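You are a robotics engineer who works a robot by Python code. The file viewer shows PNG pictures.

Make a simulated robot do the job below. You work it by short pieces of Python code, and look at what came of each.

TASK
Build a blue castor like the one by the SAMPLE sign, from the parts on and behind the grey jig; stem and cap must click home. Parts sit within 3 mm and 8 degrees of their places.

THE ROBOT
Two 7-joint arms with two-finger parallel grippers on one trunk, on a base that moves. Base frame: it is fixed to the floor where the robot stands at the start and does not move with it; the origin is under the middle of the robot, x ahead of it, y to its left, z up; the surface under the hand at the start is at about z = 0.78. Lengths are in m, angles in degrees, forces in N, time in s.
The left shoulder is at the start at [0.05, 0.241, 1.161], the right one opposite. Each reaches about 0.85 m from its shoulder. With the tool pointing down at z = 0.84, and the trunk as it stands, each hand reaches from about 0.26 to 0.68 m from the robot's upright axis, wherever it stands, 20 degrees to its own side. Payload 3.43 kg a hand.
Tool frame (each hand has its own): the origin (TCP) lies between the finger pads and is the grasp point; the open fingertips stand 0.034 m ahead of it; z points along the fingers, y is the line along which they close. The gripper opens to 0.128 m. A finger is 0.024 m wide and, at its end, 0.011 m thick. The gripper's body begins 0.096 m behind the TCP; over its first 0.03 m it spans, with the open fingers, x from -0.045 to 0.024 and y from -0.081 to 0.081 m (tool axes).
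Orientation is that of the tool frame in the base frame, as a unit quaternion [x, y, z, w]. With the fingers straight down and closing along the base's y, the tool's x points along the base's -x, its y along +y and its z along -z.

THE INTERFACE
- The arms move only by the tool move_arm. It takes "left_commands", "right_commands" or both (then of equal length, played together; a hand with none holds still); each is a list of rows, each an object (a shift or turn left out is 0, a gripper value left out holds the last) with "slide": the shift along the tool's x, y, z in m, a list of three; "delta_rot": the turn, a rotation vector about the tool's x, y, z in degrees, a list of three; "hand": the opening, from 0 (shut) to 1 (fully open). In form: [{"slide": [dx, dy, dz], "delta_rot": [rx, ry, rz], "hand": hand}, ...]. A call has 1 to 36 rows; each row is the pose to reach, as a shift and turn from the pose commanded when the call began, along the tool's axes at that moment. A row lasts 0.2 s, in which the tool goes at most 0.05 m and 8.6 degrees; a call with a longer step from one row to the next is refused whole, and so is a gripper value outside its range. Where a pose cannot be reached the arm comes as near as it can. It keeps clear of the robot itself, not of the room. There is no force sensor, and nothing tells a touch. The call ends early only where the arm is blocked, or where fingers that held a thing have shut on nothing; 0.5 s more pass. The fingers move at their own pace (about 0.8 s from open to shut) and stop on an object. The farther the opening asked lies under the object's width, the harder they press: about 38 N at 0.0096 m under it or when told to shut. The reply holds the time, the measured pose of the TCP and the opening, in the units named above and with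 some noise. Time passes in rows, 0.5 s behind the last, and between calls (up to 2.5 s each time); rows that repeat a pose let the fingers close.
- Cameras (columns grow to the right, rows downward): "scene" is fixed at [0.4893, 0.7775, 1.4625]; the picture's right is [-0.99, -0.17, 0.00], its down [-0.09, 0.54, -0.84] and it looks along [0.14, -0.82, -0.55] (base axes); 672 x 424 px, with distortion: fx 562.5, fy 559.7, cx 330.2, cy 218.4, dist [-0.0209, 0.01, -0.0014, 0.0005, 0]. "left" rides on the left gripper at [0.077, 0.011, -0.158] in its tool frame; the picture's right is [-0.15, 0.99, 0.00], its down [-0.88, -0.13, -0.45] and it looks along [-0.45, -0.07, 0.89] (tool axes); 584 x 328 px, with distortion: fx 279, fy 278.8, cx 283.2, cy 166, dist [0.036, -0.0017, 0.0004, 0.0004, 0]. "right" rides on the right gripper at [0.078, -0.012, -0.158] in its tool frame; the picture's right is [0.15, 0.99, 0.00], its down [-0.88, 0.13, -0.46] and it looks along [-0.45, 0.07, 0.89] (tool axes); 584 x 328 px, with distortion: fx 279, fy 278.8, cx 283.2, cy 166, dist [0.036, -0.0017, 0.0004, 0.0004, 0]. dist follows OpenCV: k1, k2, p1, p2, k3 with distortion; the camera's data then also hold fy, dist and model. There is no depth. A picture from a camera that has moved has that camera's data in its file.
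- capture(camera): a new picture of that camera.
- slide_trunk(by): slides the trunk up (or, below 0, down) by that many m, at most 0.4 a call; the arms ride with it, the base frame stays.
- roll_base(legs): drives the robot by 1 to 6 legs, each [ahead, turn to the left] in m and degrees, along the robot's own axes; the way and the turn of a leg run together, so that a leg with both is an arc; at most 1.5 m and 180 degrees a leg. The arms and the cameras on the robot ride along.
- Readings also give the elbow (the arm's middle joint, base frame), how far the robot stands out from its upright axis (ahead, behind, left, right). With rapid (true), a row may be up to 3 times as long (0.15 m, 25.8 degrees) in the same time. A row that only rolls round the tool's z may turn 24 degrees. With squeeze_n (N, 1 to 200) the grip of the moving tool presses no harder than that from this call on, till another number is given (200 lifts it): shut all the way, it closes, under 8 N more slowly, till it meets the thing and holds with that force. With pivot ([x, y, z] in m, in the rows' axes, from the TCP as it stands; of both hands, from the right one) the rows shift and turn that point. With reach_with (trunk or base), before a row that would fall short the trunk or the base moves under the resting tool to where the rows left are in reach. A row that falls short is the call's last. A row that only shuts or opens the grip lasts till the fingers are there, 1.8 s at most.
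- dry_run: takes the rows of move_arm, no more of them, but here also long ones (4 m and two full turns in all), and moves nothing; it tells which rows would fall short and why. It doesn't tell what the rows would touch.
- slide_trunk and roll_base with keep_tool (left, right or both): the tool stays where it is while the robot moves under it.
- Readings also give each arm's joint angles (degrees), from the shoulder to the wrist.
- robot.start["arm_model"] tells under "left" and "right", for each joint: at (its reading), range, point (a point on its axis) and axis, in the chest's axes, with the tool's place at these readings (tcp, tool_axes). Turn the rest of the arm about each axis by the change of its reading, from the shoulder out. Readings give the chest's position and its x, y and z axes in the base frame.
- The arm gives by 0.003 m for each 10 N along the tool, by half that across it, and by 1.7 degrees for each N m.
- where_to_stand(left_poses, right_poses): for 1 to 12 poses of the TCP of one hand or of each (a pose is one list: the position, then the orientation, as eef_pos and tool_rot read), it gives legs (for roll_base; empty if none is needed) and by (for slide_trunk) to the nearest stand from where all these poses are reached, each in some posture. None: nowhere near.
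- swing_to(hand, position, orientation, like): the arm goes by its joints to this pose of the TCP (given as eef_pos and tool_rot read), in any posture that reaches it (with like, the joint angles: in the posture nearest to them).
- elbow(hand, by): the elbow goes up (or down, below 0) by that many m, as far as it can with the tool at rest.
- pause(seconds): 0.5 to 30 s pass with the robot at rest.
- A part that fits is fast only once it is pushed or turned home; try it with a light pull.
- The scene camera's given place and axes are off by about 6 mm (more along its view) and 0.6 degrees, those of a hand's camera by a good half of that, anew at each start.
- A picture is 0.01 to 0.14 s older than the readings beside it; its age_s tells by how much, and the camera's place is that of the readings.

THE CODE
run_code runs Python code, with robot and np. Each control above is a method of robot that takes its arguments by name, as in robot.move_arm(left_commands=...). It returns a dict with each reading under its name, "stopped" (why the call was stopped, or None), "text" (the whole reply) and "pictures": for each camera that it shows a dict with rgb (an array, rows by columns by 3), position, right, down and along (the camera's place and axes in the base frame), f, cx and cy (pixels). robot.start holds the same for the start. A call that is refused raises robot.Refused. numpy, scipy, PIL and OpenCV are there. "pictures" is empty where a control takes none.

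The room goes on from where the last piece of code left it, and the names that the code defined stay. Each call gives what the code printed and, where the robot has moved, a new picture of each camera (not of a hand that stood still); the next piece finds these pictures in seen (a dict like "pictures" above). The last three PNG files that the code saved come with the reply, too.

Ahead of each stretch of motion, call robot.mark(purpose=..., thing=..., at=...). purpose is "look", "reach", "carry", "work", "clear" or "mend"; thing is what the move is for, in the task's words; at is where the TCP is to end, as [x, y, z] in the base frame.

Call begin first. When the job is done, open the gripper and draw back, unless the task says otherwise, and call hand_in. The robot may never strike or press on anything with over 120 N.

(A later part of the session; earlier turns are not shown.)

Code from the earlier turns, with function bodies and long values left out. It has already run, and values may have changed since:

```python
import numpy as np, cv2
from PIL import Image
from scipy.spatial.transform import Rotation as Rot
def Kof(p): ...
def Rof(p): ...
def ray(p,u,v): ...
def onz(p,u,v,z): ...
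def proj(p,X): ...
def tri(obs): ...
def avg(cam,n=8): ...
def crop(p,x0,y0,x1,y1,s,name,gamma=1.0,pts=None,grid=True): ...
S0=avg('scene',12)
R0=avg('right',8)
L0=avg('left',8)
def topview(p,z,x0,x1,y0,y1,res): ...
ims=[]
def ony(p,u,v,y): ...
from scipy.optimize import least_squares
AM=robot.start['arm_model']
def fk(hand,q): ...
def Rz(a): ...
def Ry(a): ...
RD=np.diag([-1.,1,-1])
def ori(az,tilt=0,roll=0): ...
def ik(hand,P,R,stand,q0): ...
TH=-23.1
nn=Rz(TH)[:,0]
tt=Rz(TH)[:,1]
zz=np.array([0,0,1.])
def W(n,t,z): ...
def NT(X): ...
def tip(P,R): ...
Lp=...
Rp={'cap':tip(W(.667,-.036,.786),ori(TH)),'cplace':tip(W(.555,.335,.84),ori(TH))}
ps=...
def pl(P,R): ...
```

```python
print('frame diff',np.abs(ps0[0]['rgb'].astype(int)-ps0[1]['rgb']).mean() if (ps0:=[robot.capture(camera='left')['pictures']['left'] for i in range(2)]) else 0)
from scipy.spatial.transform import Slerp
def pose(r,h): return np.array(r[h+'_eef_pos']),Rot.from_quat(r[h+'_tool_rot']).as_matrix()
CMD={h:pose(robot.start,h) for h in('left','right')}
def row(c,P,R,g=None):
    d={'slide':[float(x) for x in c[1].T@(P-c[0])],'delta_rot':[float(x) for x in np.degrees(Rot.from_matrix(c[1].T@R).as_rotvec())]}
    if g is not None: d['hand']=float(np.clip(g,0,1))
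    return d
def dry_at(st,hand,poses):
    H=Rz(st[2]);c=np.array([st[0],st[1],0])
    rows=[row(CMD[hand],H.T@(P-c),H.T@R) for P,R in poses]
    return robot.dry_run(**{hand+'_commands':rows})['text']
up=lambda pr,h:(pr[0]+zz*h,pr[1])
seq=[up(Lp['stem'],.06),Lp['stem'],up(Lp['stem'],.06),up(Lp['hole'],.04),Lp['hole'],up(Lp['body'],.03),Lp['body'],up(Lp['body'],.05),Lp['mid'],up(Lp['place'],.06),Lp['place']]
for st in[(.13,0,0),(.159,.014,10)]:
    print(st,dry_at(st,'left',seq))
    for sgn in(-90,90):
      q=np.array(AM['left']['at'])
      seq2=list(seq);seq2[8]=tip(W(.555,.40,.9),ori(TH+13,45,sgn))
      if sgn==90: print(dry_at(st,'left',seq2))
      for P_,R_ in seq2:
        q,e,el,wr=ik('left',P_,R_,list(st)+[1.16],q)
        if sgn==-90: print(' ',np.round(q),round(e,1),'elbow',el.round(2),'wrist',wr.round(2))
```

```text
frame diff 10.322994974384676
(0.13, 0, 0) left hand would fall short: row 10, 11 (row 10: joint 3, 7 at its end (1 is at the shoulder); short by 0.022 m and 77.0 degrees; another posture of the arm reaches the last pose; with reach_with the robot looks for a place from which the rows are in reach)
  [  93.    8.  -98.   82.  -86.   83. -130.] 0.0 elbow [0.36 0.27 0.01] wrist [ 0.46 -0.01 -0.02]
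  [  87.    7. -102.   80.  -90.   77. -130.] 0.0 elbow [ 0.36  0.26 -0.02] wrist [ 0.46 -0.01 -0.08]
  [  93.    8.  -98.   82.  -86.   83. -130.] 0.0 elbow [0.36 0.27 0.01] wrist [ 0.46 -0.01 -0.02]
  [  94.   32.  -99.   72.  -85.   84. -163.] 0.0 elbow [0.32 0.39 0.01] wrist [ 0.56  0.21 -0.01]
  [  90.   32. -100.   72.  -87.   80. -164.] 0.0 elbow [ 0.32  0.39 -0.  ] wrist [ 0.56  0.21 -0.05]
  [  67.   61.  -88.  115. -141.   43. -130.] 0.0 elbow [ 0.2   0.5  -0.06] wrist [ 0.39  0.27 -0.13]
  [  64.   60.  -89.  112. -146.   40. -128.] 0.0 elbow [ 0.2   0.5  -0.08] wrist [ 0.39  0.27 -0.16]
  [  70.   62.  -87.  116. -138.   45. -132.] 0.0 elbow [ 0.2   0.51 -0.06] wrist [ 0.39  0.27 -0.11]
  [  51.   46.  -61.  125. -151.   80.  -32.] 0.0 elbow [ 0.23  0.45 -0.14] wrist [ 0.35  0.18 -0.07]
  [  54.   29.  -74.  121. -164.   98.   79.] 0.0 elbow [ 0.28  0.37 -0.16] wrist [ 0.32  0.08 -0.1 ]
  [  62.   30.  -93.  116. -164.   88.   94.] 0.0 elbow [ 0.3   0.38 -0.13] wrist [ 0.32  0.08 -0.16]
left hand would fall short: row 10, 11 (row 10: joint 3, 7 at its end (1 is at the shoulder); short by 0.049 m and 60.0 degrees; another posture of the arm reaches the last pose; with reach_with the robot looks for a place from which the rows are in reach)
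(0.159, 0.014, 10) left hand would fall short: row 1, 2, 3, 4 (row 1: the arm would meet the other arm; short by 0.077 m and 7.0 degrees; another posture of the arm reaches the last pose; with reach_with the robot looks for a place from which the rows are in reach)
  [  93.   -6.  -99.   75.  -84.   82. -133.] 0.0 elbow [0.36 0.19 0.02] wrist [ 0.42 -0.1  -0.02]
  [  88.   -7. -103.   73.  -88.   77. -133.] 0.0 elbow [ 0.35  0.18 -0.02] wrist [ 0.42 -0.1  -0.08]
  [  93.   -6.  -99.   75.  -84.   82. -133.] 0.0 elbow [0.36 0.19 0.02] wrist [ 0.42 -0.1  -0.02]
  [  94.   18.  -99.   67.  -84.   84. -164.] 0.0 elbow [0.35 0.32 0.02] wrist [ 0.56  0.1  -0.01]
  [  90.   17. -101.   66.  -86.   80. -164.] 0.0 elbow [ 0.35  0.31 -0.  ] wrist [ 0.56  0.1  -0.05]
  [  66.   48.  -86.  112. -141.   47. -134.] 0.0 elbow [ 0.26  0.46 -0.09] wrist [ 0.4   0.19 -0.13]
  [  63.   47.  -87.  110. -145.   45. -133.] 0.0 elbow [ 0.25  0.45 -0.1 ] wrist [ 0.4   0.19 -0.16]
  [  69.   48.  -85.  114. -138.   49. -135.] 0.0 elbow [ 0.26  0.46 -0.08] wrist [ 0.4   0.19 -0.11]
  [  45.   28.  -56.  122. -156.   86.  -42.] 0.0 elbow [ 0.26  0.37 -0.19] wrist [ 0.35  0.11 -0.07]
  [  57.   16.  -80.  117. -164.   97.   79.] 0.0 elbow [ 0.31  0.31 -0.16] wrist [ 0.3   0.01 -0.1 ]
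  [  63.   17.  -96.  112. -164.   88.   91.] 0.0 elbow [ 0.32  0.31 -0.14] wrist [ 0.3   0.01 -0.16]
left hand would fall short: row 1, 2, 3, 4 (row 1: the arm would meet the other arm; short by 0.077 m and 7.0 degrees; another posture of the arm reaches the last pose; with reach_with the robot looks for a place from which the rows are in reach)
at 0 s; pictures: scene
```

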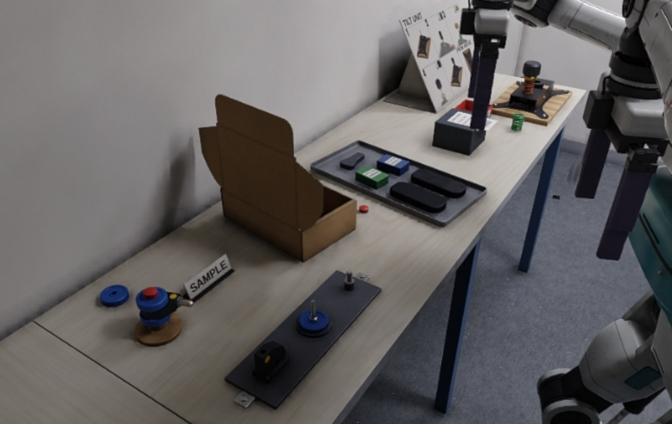

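```python
st=(.125,-.011,-10)
def flip(az1,th=45,n=12):
    out=[]
    for s in np.linspace(0,1,n+1)[1:]:
        out.append(tip(W(.555,.455-.12*s,.875+.03*np.sin(np.pi*s)),ori(TH+(az1-TH)*s,th+(90-2*th)*s,-180*s)))
    return out
for az1 in(3,-23,-45,-65):
  for th in(45,55):
    b=tip(W(.555,.455,.812),ori(TH,th)); f=flip(az1,th)
    seq=[up(Lp['stem'],.06),Lp['stem'],up(Lp['stem'],.06),up(Lp['hole'],.04),Lp['hole'],up(b,.03),b,up(b,.05)]+f+[up(f[-1],-.065)]
    print(az1,th,dry_at(st,'left',seq))
    q=np.array(AM['left']['at'])
    for P_,R_ in seq: q,e,el,wr=ik('left',P_,R_,list(st)+[1.16],q)
    print('    ',np.round(q),round(e,1),'elbow',el.round(2),'wrist',wr.round(2))
```

```text
3 45 left hand would fall short: row 20, 21 (row 20: joint 7 at its end (1 is at the shoulder); short by 0.004 m and 83.0 degrees; another posture of the arm reaches the last pose; with reach_with the robot looks for a place from which the rows are in reach)
     [  65.   43.  -98.  125. -164.   89.  102.] 0.0 elbow [ 0.27  0.44 -0.1 ] wrist [ 0.31  0.15 -0.16]
3 55 left hand would fall short: row 6, 20, 21 (row 6: joint 5 at its end (1 is at the shoulder); short by 0.002 m and 3.0 degrees; another posture of the arm reaches the last pose; with reach_with the robot looks for a place from which the rows are in reach)
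     [  33.   36.  -53.  122. -164.   97.   70.] 0.0 elbow [ 0.2   0.41 -0.21] wrist [ 0.34  0.16 -0.13]
-23 45 every row is in reach
     [  43.   59.  -74.  128. -163.   61.   66.] 0.0 elbow [ 0.17  0.5  -0.12] wrist [ 0.31  0.23 -0.16]
-23 55 left hand would fall short: row 6 (row 6: joint 5 at its end (1 is at the shoulder); short by 0.002 m and 3.0 degrees; another posture of the arm reaches the last pose; with reach_with the robot looks for a place from which the rows are in reach)
     [   8.   18.  -14.  124. -164.   91.   11.] 0.0 elbow [ 0.11  0.33 -0.29] wrist [ 0.34  0.22 -0.13]
-45 45 every row is in reach
     [  52.   68.  -80.  121. -140.   35.   35.] 0.0 elbow [ 0.16  0.52 -0.08] wrist [ 0.34  0.3  -0.16]
-45 55 left hand would fall short: row 6 (row 6: joint 5 at its end (1 is at the shoulder); short by 0.002 m and 3.0 degrees; another posture of the arm reaches the last pose; with reach_with the robot looks for a place from which the rows are in reach)
     [  12.   33.  -15.  119. -138.   82.   -4.] 0.0 elbow [ 0.12  0.4  -0.25] wrist [ 0.37  0.28 -0.13]
-65 45 every row is in reach
     [ 65.  69. -91. 110. -90.  27. -24.] 0.0 elbow [ 0.17  0.52 -0.06] wrist [ 0.38  0.34 -0.16]
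-65 55 left hand would fall short: row 6 (row 6: joint 5 at its end (1 is at the shoulder); short by 0.002 m and 3.0 degrees; another posture of the arm reaches the last pose; with reach_with the robot looks for a place from which the rows are in reach)
     [  22.   46.  -26.  109. -114.   72.  -23.] 0.0 elbow [ 0.15  0.46 -0.2 ] wrist [ 0.4   0.31 -0.13]
at 0 s; pictures: scene
```

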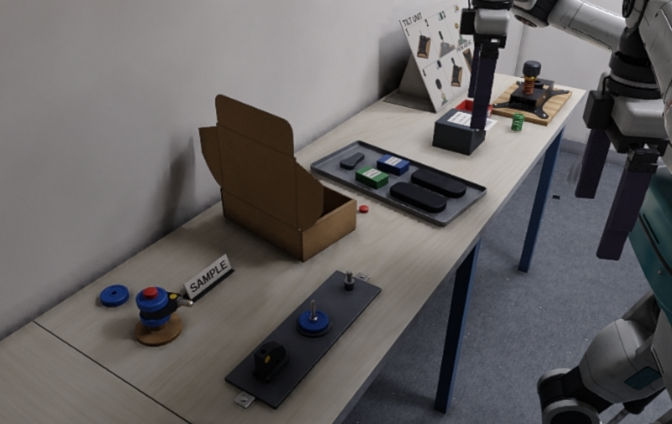

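```python
robot.mark(purpose='reach',thing='stem',at=[0.415,0.082,1.103])
r=robot.roll_base(legs=[[0.125,-10]]); print(r['text'])
CMD={h:pose(r,h) for h in('left','right')}
S1=avg('scene',12);L1=avg('left',12);R1=avg('right',12)
crop(L1,0,0,584,328,2,'b.png',.7);crop(R1,0,0,584,328,2,'c.png',.7)
```

```text
time: 1.6
left_eef_pos: [0.4144, 0.0836, 1.104]
left_tool_rot: [0.087, 0.996, -0.001, -0.001]
left_gripper_width: 0.1282
left_joint angles: [115.2, 42.3, -75.0, 128.9, -54.7, 101.5, -87.2]
left_elbow: [0.4637, 0.3749, 1.2695]
right_eef_pos: [0.4974, -0.2465, 1.1196]
right_tool_rot: [0.087, 0.996, 0.0, 0.0]
right_gripper_width: 0.1279
right_joint angles: [102.3, 37.2, -69.1, 102.2, -72.9, 115.0, -109.3]
right_elbow: [0.3493, -0.4717, 1.2224]
trunk travel left (down, up): [-0.332, 0.069]
robot x, y, heading: [0.1232, -0.0123, -10.0]
stands out: [0.453, 0.28, 0.5, 0.483]
chest position: [0.1252, -0.0114, 1.1607]
chest axes: [[0.9847, -0.174, -0.0003], [0.174, 0.9847, 0.0001], [0.0003, -0.0002, 1.0]]
at 2 s; pictures: scene, right, left, b.png, c.png
```

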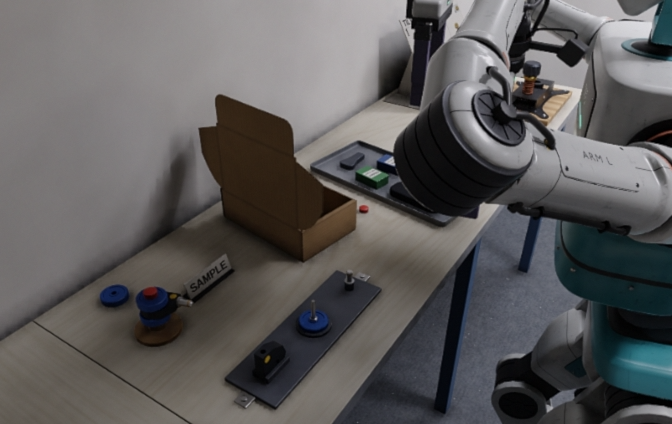

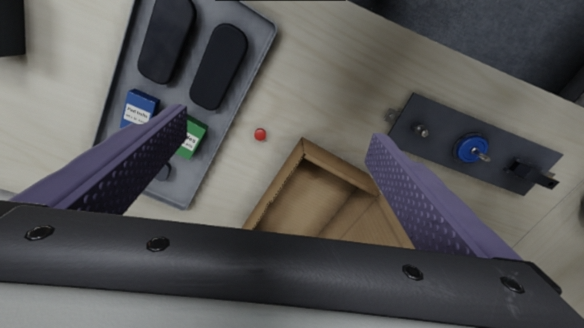

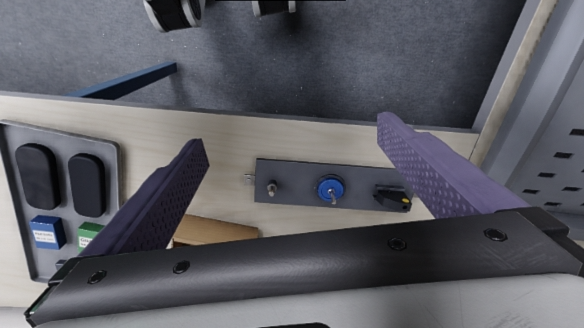

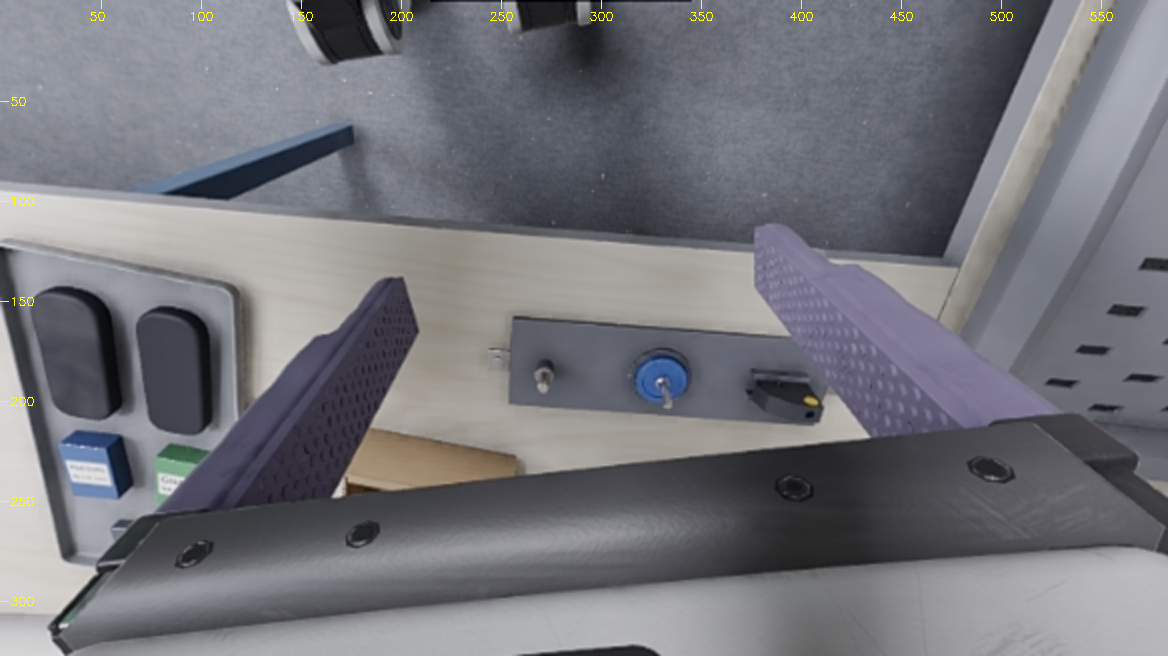

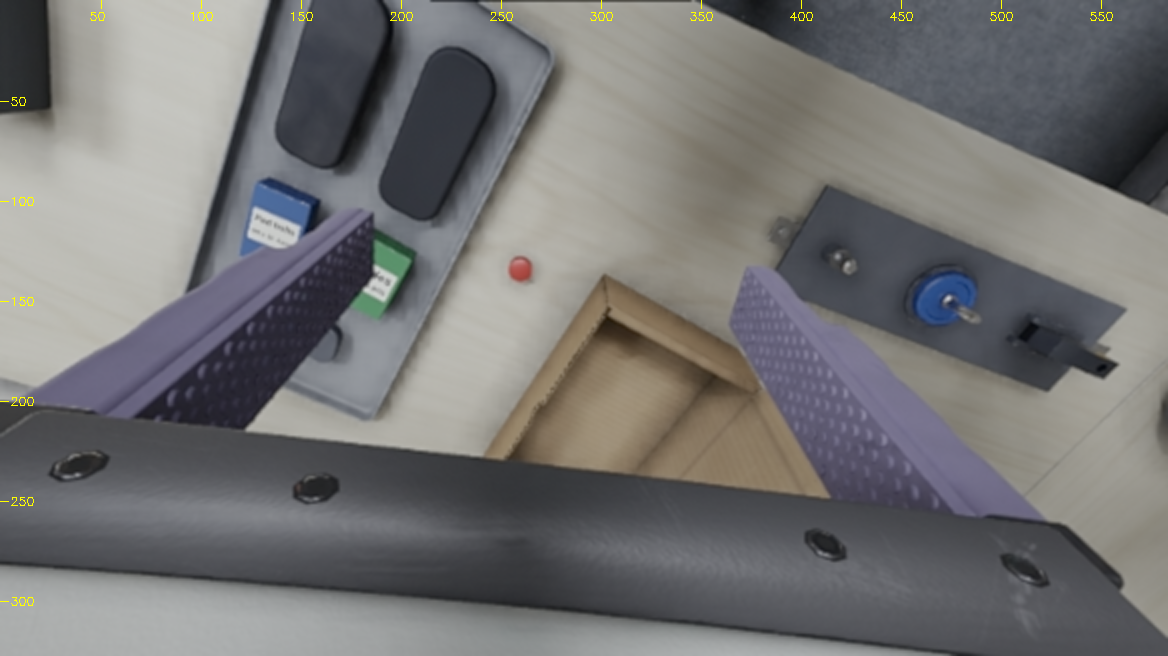

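```python
crop(L1,235,145,425,220,7,'a.png',.6);crop(R1,375,80,570,205,7,'b.png',.6)
print('box corner',NT(onz(S0,303,261,.78)),NT(onz(S0,223,213,.78)),NT(onz(S0,356,231,.78)))
N_=np.cross(ray(R1,380,195),ray(R1,415,248))
for uv in[(293,130),(299,230)]:
    d=ray(S0,*uv);s=((R1['position']-S0['position'])@N_)/(d@N_);print('lid',NT(S0['position']+s*d))
```

```text
box corner [0.6706 0.1967 0.78  ] [0.9227 0.1507 0.78  ] [0.6364 0.0495 0.78  ]
lid [0.6702 0.2129 1.0686]
lid [0.6733 0.2025 0.8572]
at 2 s; pictures: a.png, b.png
```

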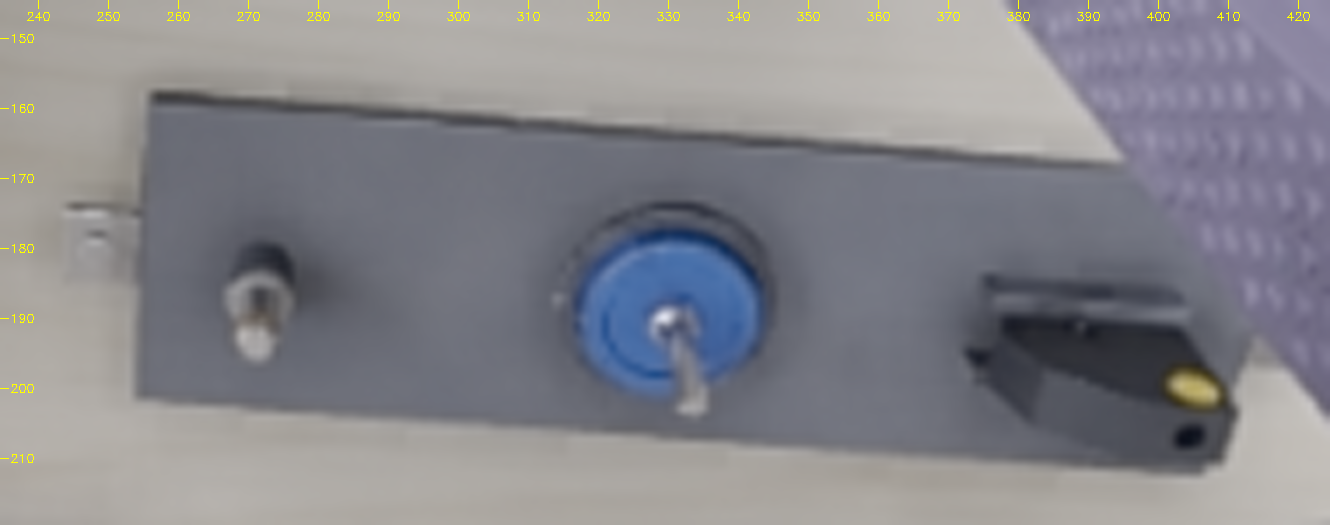

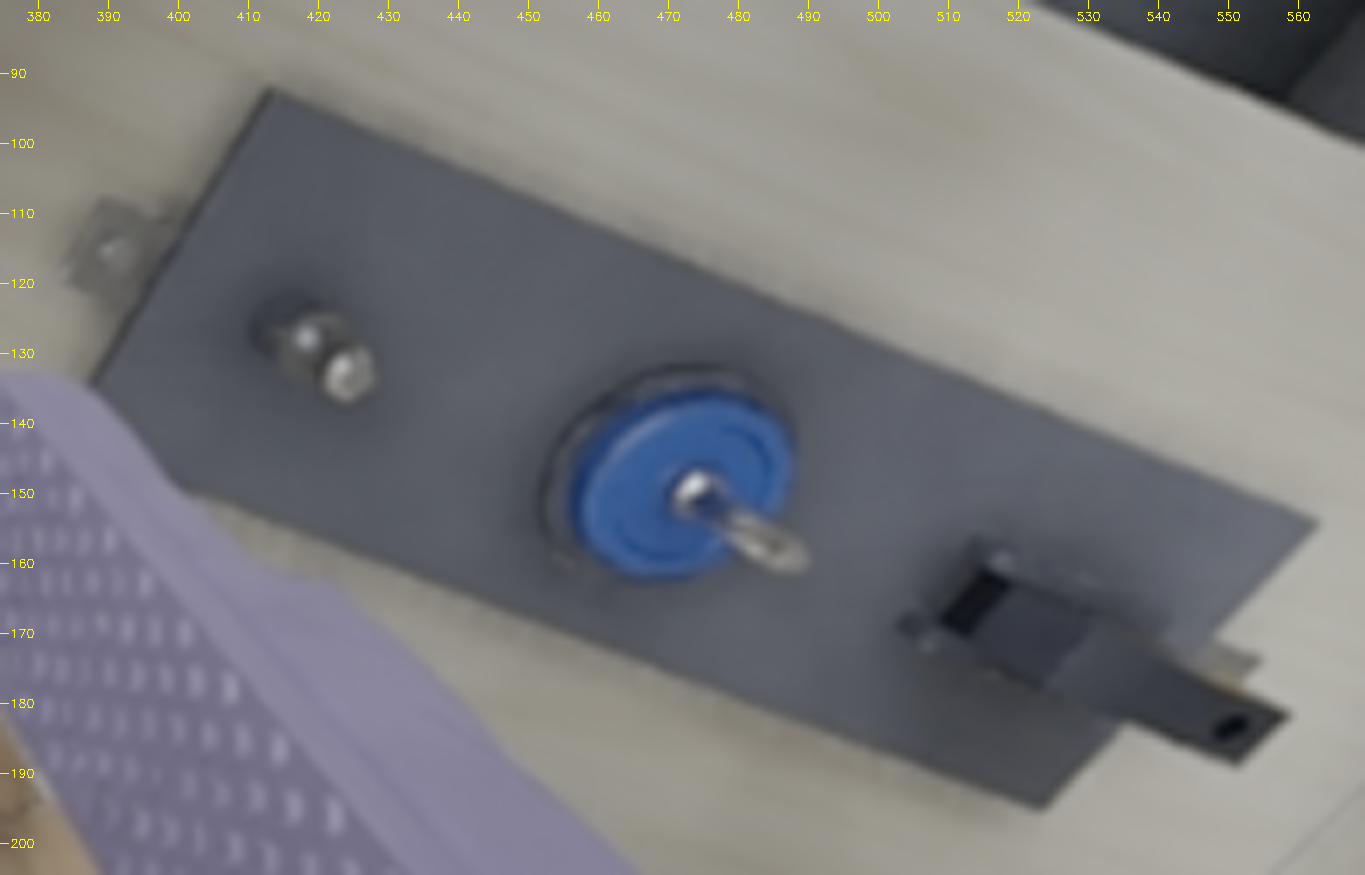

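```python
V={'S':(S0,'scene'),'L0':(L0,'left'),'R0':(R0,'right'),'L1':(L1,'left'),'R1':(R1,'right')}
for p,_ in V.values():
    U_,_,Vt=np.linalg.svd(Rof(p));Rn=U_@Vt;p['right'],p['down'],p['along']=Rn.T
OB={'S':dict(A=(224.3,378.3),B=(276,406.5),C=(381.3,288),D=(336.3,269.8),stemtop=(349,271.8),collar=(348.8,280),axtop=(312.6,300.6),wh=(313,319.3),hole=(262.5,351),dot=(266.8,358.8),cap=(363.5,207.7),
   b1=(253.6,353.4),b2=(263.3,358.3),b3=(273,348.3),b4=(282,345.2),b4f=(273,340.5),b3f=(263.5,344),b5=(285.5,351.3),ah=(277.2,361.7)),
 'L0':dict(C=(228.5,218.3)),
 'R0':dict(C=(346.5,154.3),D=(318,191),stemtop=(349.7,192.3),cap=(204.3,167.3)),
 'L1':dict(C=(256,159),D=(253.8,201.2),stemtop=(271,193.8),collar=(271.6,187.6),axtop=(333.5,202.2),wh=(330.3,190.3),hole=(404.4,207),dot=(405,200),b1=(409,210.6),b2=(411.3,203.3),b4=(383.2,198),b4f=(381.7,205),b5=(378.2,193),ah=(389,191)),
 'R1':dict(C=(413.5,92.3),B=(563,154.3),A=(523.5,195.3),stemtop=(424.7,133),axtop=(486.8,159),wh=(472.8,149.2),hole=(550.2,183.4),b1=(551.3,189.3),b2=(559.3,181.8),b4=(530,170),b4f=(523,177.5),b5=(519,163.5),cap=(259.6,134))}
def adjust(p,d):
    q=dict(p);R=Rof(p);q['position']=p['position']+R@d[:3];Rn=R@Rot.from_rotvec(d[3:]).as_matrix();q['right'],q['down'],q['along']=Rn.T;return q
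SG={'scene':np.r_[.005,.005,.008,[np.radians(.5)]*3],'left':np.r_[[.0025]*3,[np.radians(.3)]*3]};SG['right']=SG['left']
SV=np.r_[[.0006]*3,[np.radians(.08)]*3]
def BA(show=True):
    cnt={}
    for v in OB:
        for k in OB[v]: cnt[k]=cnt.get(k,0)+1
    names=[k for k in cnt if cnt[k]>1]; vs=list(OB); cams=['scene','left','right']
    X0=np.array([tri([(V[v][0],*OB[v][k][:2]) for v in vs if k in OB[v]])[0] for k in names])
    def un(x):
        c=x[:18].reshape(3,6);d=x[18:18+6*len(vs)].reshape(-1,6);X=X0+x[18+6*len(vs):].reshape(-1,3)*.001
        return {v:adjust(V[v][0],c[cams.index(V[v][1])]*SG[V[v][1]]+d[i]*SV) for i,v in enumerate(vs)},dict(zip(names,X)),c,d
    def f(x):
        C,X,c,d=un(x);res=[c.ravel(),d.ravel()]
        for v in vs:
            ks=[k for k in OB[v] if k in X]
            res.append(((proj(C[v],[X[k] for k in ks])-np.array([OB[v][k][:2] for k in ks]))/np.array([[OB[v][k][2] if len(OB[v][k])>2 else .4] for k in ks])).ravel())
        res.append(np.array([X[k][2]-X['C'][2] for k in 'ABD'])/.0001)
        res.append((X['stemtop']-X['collar'])[:2]/.0003);res.append((X['axtop']-X['wh'])[:2]/.0002)
        return np.concatenate(res)
    s=least_squares(f,np.zeros(18+6*len(vs)+X0.size),loss='soft_l1',f_scale=2)
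    C,X,c,d=un(s.x)
    if show:
        for i,k in enumerate(cams): print(k,(c[i]*SG[k])[:3]*1000,np.degrees((c[i]*SG[k])[3:]))
        for i,v in enumerate(vs): print(v,d[i].round(1))
        for k in names: print(k,NT(X[k]),{v:tuple(np.round(proj(C[v],X[k])[0]-OB[v][k][:2],1).tolist()) for v in vs if k in OB[v]})
    return C,X,{k:c[i]*SG[k] for i,k in enumerate(cams)}
C,X,CAL=BA()
```

```text
scene [-2.4447  0.4863  0.8951] [ 0.1424 -0.0372  0.0583]
left [-3.6256 -0.6546 -3.1717] [-0.0107 -0.2539 -0.0044]
right [3.3152 1.2681 3.3963] [-0.0465 -0.1292 -0.0219]
S [-0.1  0.   0.   0.  -0.   0. ]
L0 [ 0.1  0.1  0.  -0.1  0.2 -0.1]
R0 [ 0.1 -0.5 -0.   0.6  0.2  0.1]
L1 [-0.4 -0.1 -0.3  0.1 -0.4  0.1]
R1 [ 0.1  0.6  0.3 -0.6 -0.3 -0.2]
A [0.6004 0.5088 0.7872] {'S': (0.1, 0.0), 'R1': (0.0, 0.1)}
B [0.5025 0.5076 0.7873] {'S': (-0.2, 0.0), 'R1': (-0.1, -0.3)}
C [0.5022 0.1909 0.7872] {'S': (-0.1, -0.1), 'L0': (0.1, 0.0), 'R0': (0.2, -0.0), 'L1': (-0.5, -0.1), 'R1': (0.2, 0.2)}
D [0.5995 0.191  0.7872] {'S': (0.3, 0.2), 'R0': (-0.2, 0.1), 'L1': (0.2, 0.1)}
stemtop [0.5515 0.2254 0.8277] {'S': (-0.0, -0.3), 'R0': (0.1, -0.1), 'L1': (0.1, -0.3), 'R1': (-0.1, 0.1)}
collar [0.5515 0.2254 0.8076] {'S': (-0.0, 0.1), 'L1': (-0.0, 0.2)}
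axtop [0.5517 0.3396 0.842 ] {'S': (0.1, 0.4), 'L1': (-0.1, -0.0), 'R1': (0.4, 0.2)}
wh [0.5516 0.3396 0.8014] {'S': (0.2, -0.1), 'L1': (-0.1, -0.0), 'R1': (-0.3, 0.3)}
hole [0.5519 0.4704 0.8407] {'S': (0.2, 0.1), 'L1': (0.1, -0.0), 'R1': (-0.1, 0.2)}
dot [0.5431 0.4726 0.8311] {'S': (0.1, 0.1), 'L1': (-0.0, 0.1)}
cap [ 0.6688 -0.0302  0.7891] {'S': (-0.1, -0.1), 'R0': (0.0, -0.2), 'R1': (0.0, 0.1)}
b1 [0.5601 0.4812 0.8403] {'S': (0.1, 0.1), 'L1': (0.1, 0.3), 'R1': (-0.0, -0.1)}
b2 [0.5428 0.4808 0.8405] {'S': (-0.2, -0.3), 'L1': (0.3, -0.1), 'R1': (-0.1, -0.4)}
b4 [0.5444 0.4345 0.8267] {'S': (-0.2, -0.3), 'L1': (0.3, -0.1), 'R1': (-0.1, -0.3)}
b4f [0.561  0.4349 0.8269] {'S': (0.1, 0.2), 'L1': (-0.1, 0.3), 'R1': (0.0, -0.1)}
b5 [0.5438 0.4288 0.8082] {'S': (-0.6, -0.2), 'L1': (-0.7, -1.0), 'R1': (0.3, 0.2)}
ah [0.5417 0.4511 0.8058] {'S': (0.2, 0.1), 'L1': (-0.0, 0.3)}
at 2 s; pictures: none, as the robot has not moved
```

```python
from scipy.interpolate import PchipInterpolator
from scipy.spatial.transform import RotationSpline
GR={'left':1.,'right':1.}; LOG=[]
def path(hand,wps,g=None,v=.04,w=7.,n=None,gs=(0,1)):
    c=CMD[hand]; Ps=np.array([c[0]]+[p for p,_ in wps]); Rs=Rot.from_matrix([c[1]]+[R for _,R in wps])
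    seg=np.maximum(np.maximum(np.linalg.norm(np.diff(Ps,axis=0),axis=1)/v,np.degrees((Rs[:-1].inv()*Rs[1:]).magnitude())/w),1e-4)
    T=np.r_[0,np.cumsum(seg)]; fp=PchipInterpolator(T,Ps); fr=Slerp(T,Rs)
    if n is None: n=int(np.ceil(T[-1]))+(2 if T[-1]>1.5 else 1)
    wt=np.ones(n)
    if n>=5: wt[0]=wt[-1]=.35; wt[1]=wt[-2]=.75
    elif n>=3: wt[0]=wt[-1]=.6
    s=np.cumsum(wt)/wt.sum(); out=[]
    for u in s:
        t_=min(u*T[-1],T[-1]); gg=None if g is None else GR[hand]+(g-GR[hand])*np.clip((u-gs[0])/(gs[1]-gs[0]),0,1)
        out.append((fp(t_),fr(t_).as_matrix(),gg))
    return out
def rows_of(hand,pts):
    rows=[];prev=np.zeros(3)
    for P_,R_,g in pts:
        d=row(CMD[hand],P_,R_,g);a=np.array(d['delta_rot']);m=np.linalg.norm(a)
        if m>90:
            b=a*(m-360)/m
            if np.linalg.norm(b-prev)<np.linalg.norm(a-prev): a=b
        d['delta_rot']=a.tolist();prev=a;rows.append(d)
    return rows
def rep(r,hand):
    P_,R_=pose(r,hand);c=CMD[hand]
    print('t',r['time'],'stop',r['stopped'],'NT',NT(P_),'err mm',NT(P_-c[0])*1000,'rot',NT(np.degrees(Rot.from_matrix(R_@c[1].T).as_rotvec())).round(2),'w',r[hand+'_gripper_width'],'q',r[hand+'_joint angles'],'chest',r['chest position'])
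def run(hand,pts,**kw):
    global last
    r=robot.move_arm(**{hand+'_commands':rows_of(hand,pts)},**kw); last=r
    CMD[hand]=(np.array(pts[-1][0]),pts[-1][1])
    for p in pts:
        if p[2] is not None: GR[hand]=p[2]
    LOG.append((hand,CMD[hand],{k:v for k,v in r.items() if k!='pictures'}))
    rep(r,hand)
    if r['stopped']: print(r['text'])
    return r
RS=ori(TH)
tgt=X['stemtop']+zz*.064
pts=path('left',[(tgt+zz*.07-nn*.045,ori(TH+3)),(tgt,RS)],g=.25)
print(len(pts),robot.dry_run(left_commands=rows_of('left',pts))['text'])
robot.mark(purpose='reach',thing='stem',at=(X['collar']+zz*.035).tolist())
r=run('left',pts)
L2=avg('left',16);S2=avg('scene',12)
crop(L2,0,0,584,328,2,'b.png',.7);crop(S2,300,200,400,300,10,'c.png',.6)
```

```text
10 every row is in reach
t 4.0 stop None NT [0.5513 0.225  0.8926] err mm [-0.1459 -0.4505  0.9484] rot [ 0.16 -0.2   0.14] w 0.0318 q [88.5, 25.4, -94.1, 94.7, -92.0, 85.3, -123.6] chest [0.1259, -0.0105, 1.1629]
at 4 s; pictures: scene, left, b.png, c.png
```

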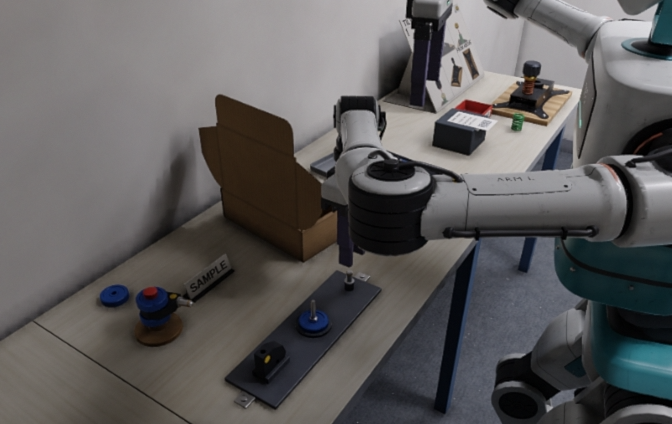

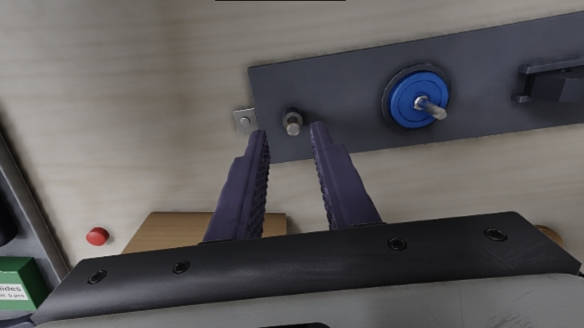

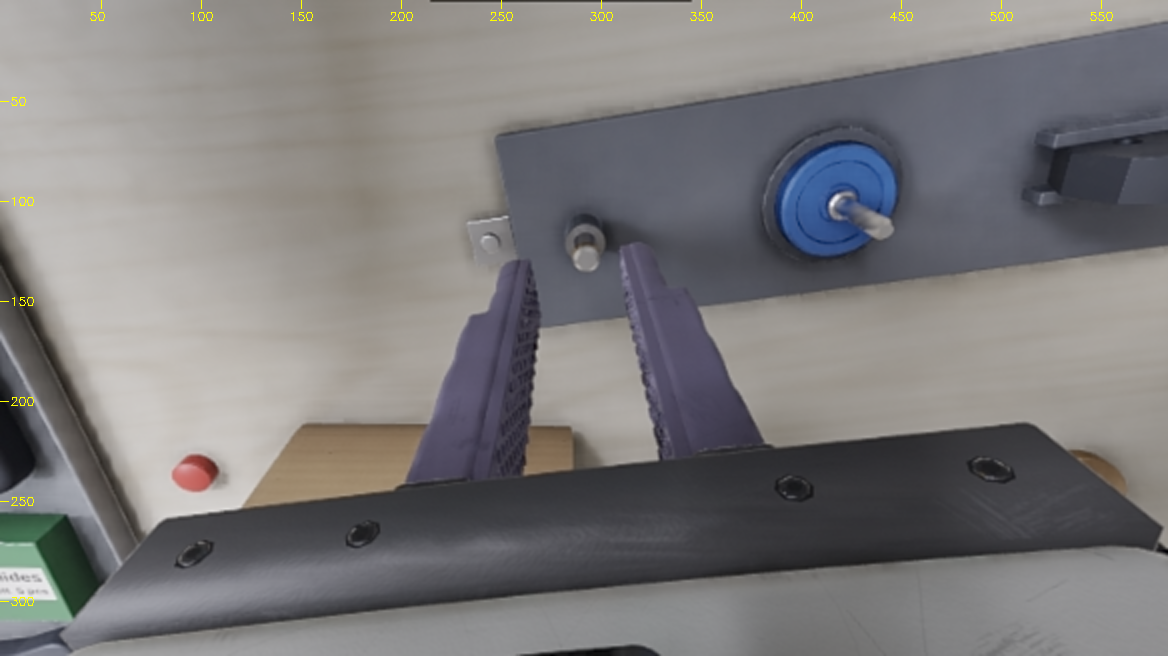

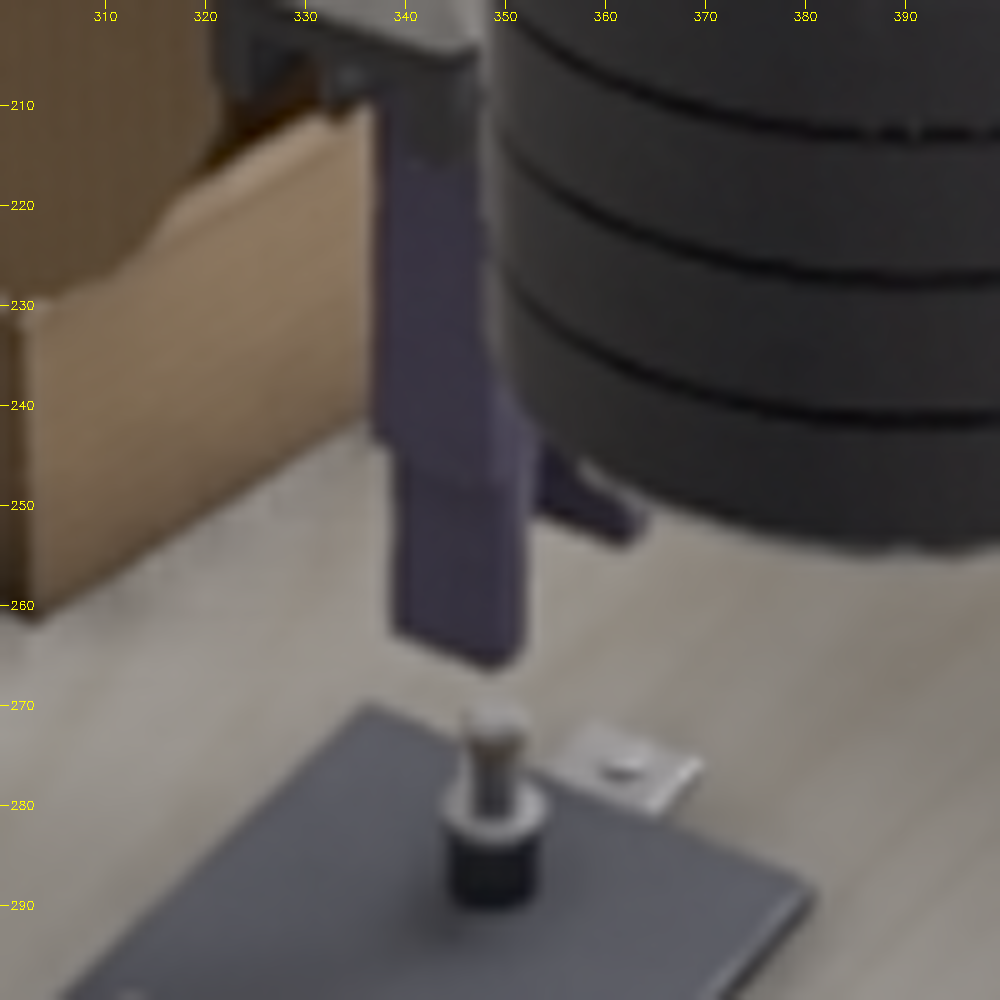

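```python
def ortho(p):
    U_,_,Vt=np.linalg.svd(Rof(p));Rn=U_@Vt;p['right'],p['down'],p['along']=Rn.T;return p
def look(hand,r,n=16):
    p=ortho(avg(hand,n));p['tool']=pose(r,hand);p['w']=r[hand+'_gripper_width'];p['cmd']=CMD[hand];return p
ortho(L2);L2['tool']=pose(r,'left');L2['w']=.0318;L2['cmd']=CMD['left']
L1['tool']=(np.array([0.4144,0.0836,1.104]),Rot.from_quat([0.087,0.996,-0.001,-0.001]).as_matrix());L1['w']=.1282
L0['tool']=pose(robot.start,'left');L0['w']=.1282;R0['tool']=pose(robot.start,'right');R0['w']=.1279
for p in(L0,L1,L2): print(p['tool'][1].T@(p['position']-p['tool'][0]),(p['tool'][1].T@Rof(p)).T.ravel())
def circ(c,r_,n=40,a=None,b=None):
    a=nn if a is None else a;b=tt if b is None else b
    return np.array([c+r_*(np.cos(t)*a+np.sin(t)*b) for t in np.linspace(0,2*np.pi,n,endpoint=False)])
def fingers(p):
    P_,R_=p['tool'];o=[]
    for s in(-1,1):
        o+=[[x,s*p['w']/2,.034] for x in np.linspace(-.012,.012,9)]+[[x,s*p['w']/2,z] for z in np.linspace(-.05,.034,22) for x in(-.012,.012)]+[[.012,s*(p['w']/2+y),.034] for y in np.linspace(0,.011,5)]
    return P_+np.array(o)@R_.T
c2=adjust(L2,CAL['left']);c1=adjust(L1,CAL['left'])
crop(L2,225,55,355,190,8,'a.png',.6,pts=proj(c2,np.vstack([fingers(L2),circ(X['stemtop'],.005,16),circ(X['collar'],.009,24),[X['C']]])))
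crop(L2,370,50,584,140,6,'b.png',.6,pts=proj(c2,np.vstack([circ(X['axtop'],.004,12),circ(X['wh'],.025,24),[X[k] for k in('b4','b4f','b5','ah')]])))
crop(L1,170,100,420,200,6,'c.png',.6,pts=proj(c1,fingers(L1)))
```

```text
[ 0.078   0.0112 -0.1585] [-0.1466  0.9892 -0.0017 -0.8798 -0.1312 -0.4569 -0.4522 -0.0655  0.8895]
[ 0.077   0.0101 -0.159 ] [-0.1479  0.989  -0.0013 -0.8802 -0.1322 -0.4559 -0.4511 -0.0663  0.89  ]
[ 0.0761  0.0106 -0.1568] [-0.1477  0.989   0.0011 -0.88   -0.1309 -0.4566 -0.4514 -0.0684  0.8897]
at 4 s; pictures: a.png, b.png, c.png
```

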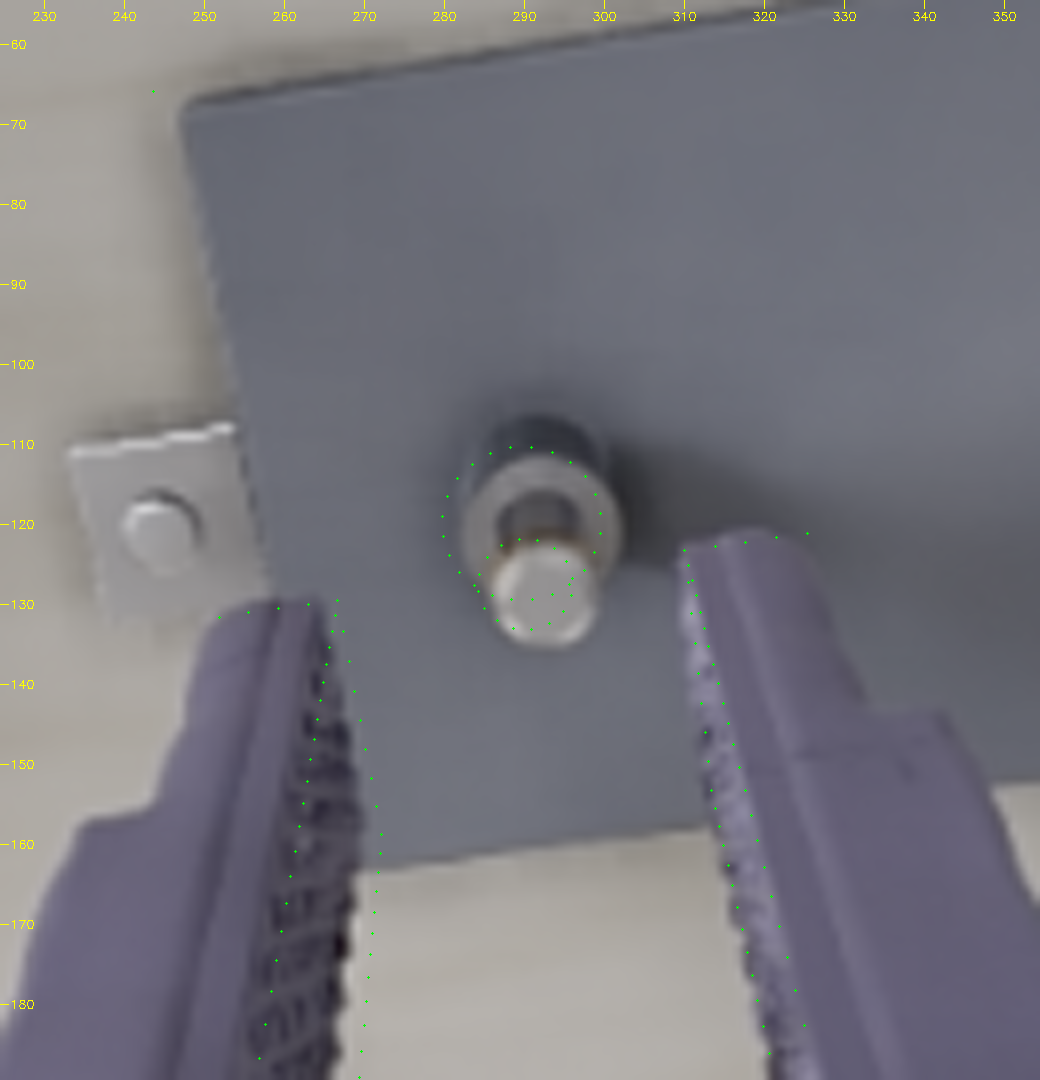

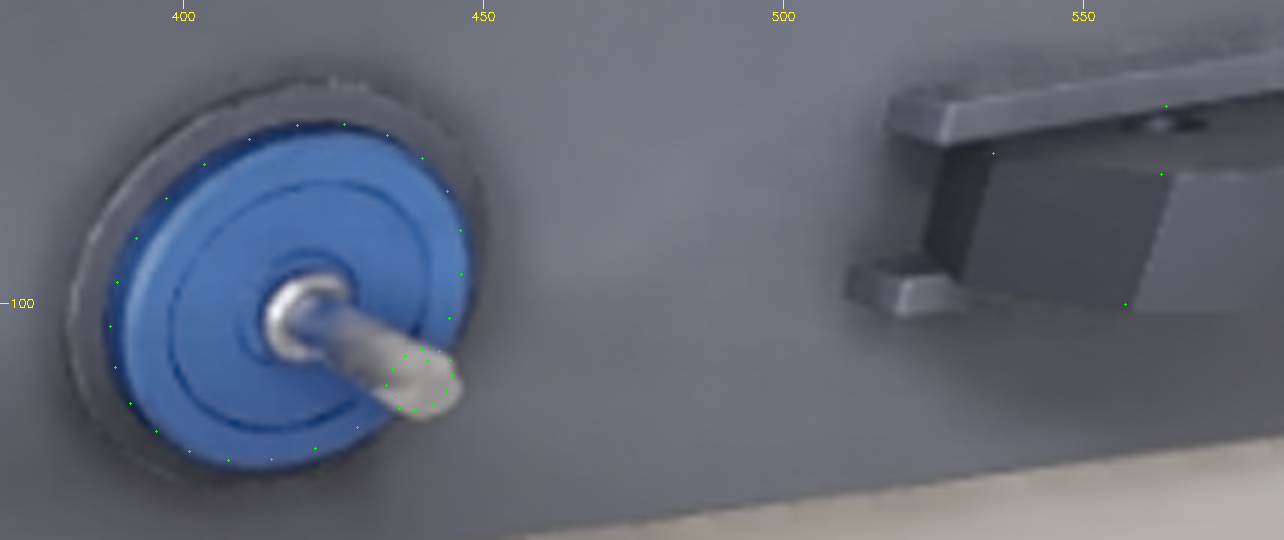

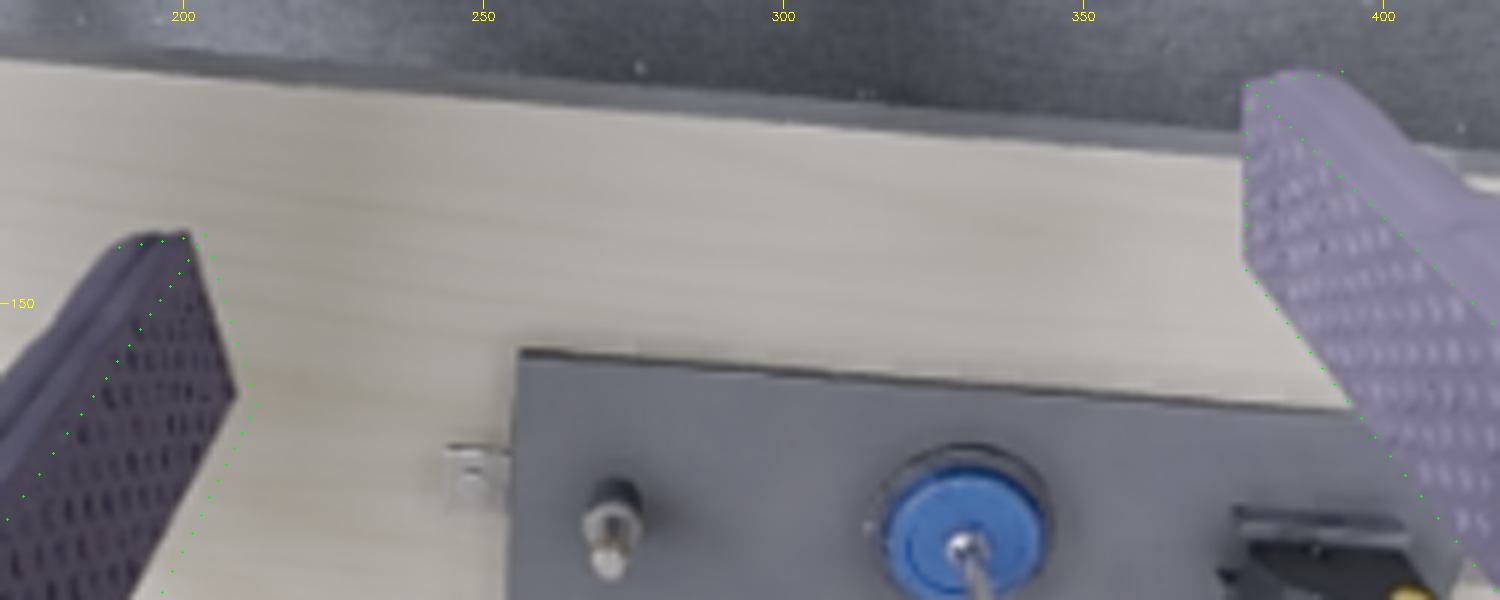

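```python
for p in(L0,L1,R0,R1,L2): print(p['position'],p['right'][2],p['along'][2])
def fkw(r,h):
    p,R,_=fk(h,r[h+'_joint angles']);H=np.array(r['chest axes']).T;return H@p+r['chest position'],H@R
for rr,p in((robot.start,L0),(r,L2)):
    P_,R_=fkw(rr,'left');print(NT(P_),R_.T@(p['position']-P_),(R_.T@Rof(p)).T.ravel())
P_,R_=fkw(robot.start,'right');print(R_.T@(R0['position']-P_),(R_.T@Rof(R0)).T.ravel())
P_,R_=CMD['left'];print(NT(P_),R_.T@(L2['position']-P_),(R_.T@Rof(L2)).T.ravel())
crop(L2,375,55,460,135,12,'a.png',.7)
crop(L2,505,50,584,110,12,'b.png',.6)
crop(R0,160,90,400,180,6,'c.png',.6,pts=proj(adjust(R0,CAL['right']),fingers(R0)))
```

```text
[0.1914 0.1533 1.2621] -0.0005512951942206045 -0.8903013728561755
[0.3407 0.1072 1.2631] -0.0011546636385753185 -0.8907022537484361
[ 0.3315 -0.1773  1.2768] 0.000985615720327364 -0.8906334833401142
[ 0.4194 -0.2432  1.2766] -4.0774728797183355e-05 -0.890898456739267
[0.5288 0.0299 1.0492] 0.0021001729818602884 -0.8882831219556299
[0.1915 0.2377 1.1038] [ 0.0781  0.0096 -0.1583] [-0.1476  0.9891 -0.001  -0.8803 -0.1318 -0.4558 -0.451  -0.0664  0.8901]
[0.5525 0.2256 0.8931] [ 0.0771  0.0096 -0.1564] [-0.1457  0.9893 -0.0002 -0.8807 -0.1298 -0.4555 -0.4507 -0.0662  0.8902]
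[ 0.0767 -0.0115 -0.1583] [ 0.1476  0.989   0.0001 -0.8802  0.1314 -0.456  -0.451   0.0672  0.89  ]
[0.5515 0.2254 0.8917] [ 0.0768  0.0096 -0.1575] [-0.1452  0.9894 -0.0021 -0.8787 -0.1299 -0.4593 -0.4547 -0.0648  0.8883]
at 4 s; pictures: a.png, b.png, c.png
```

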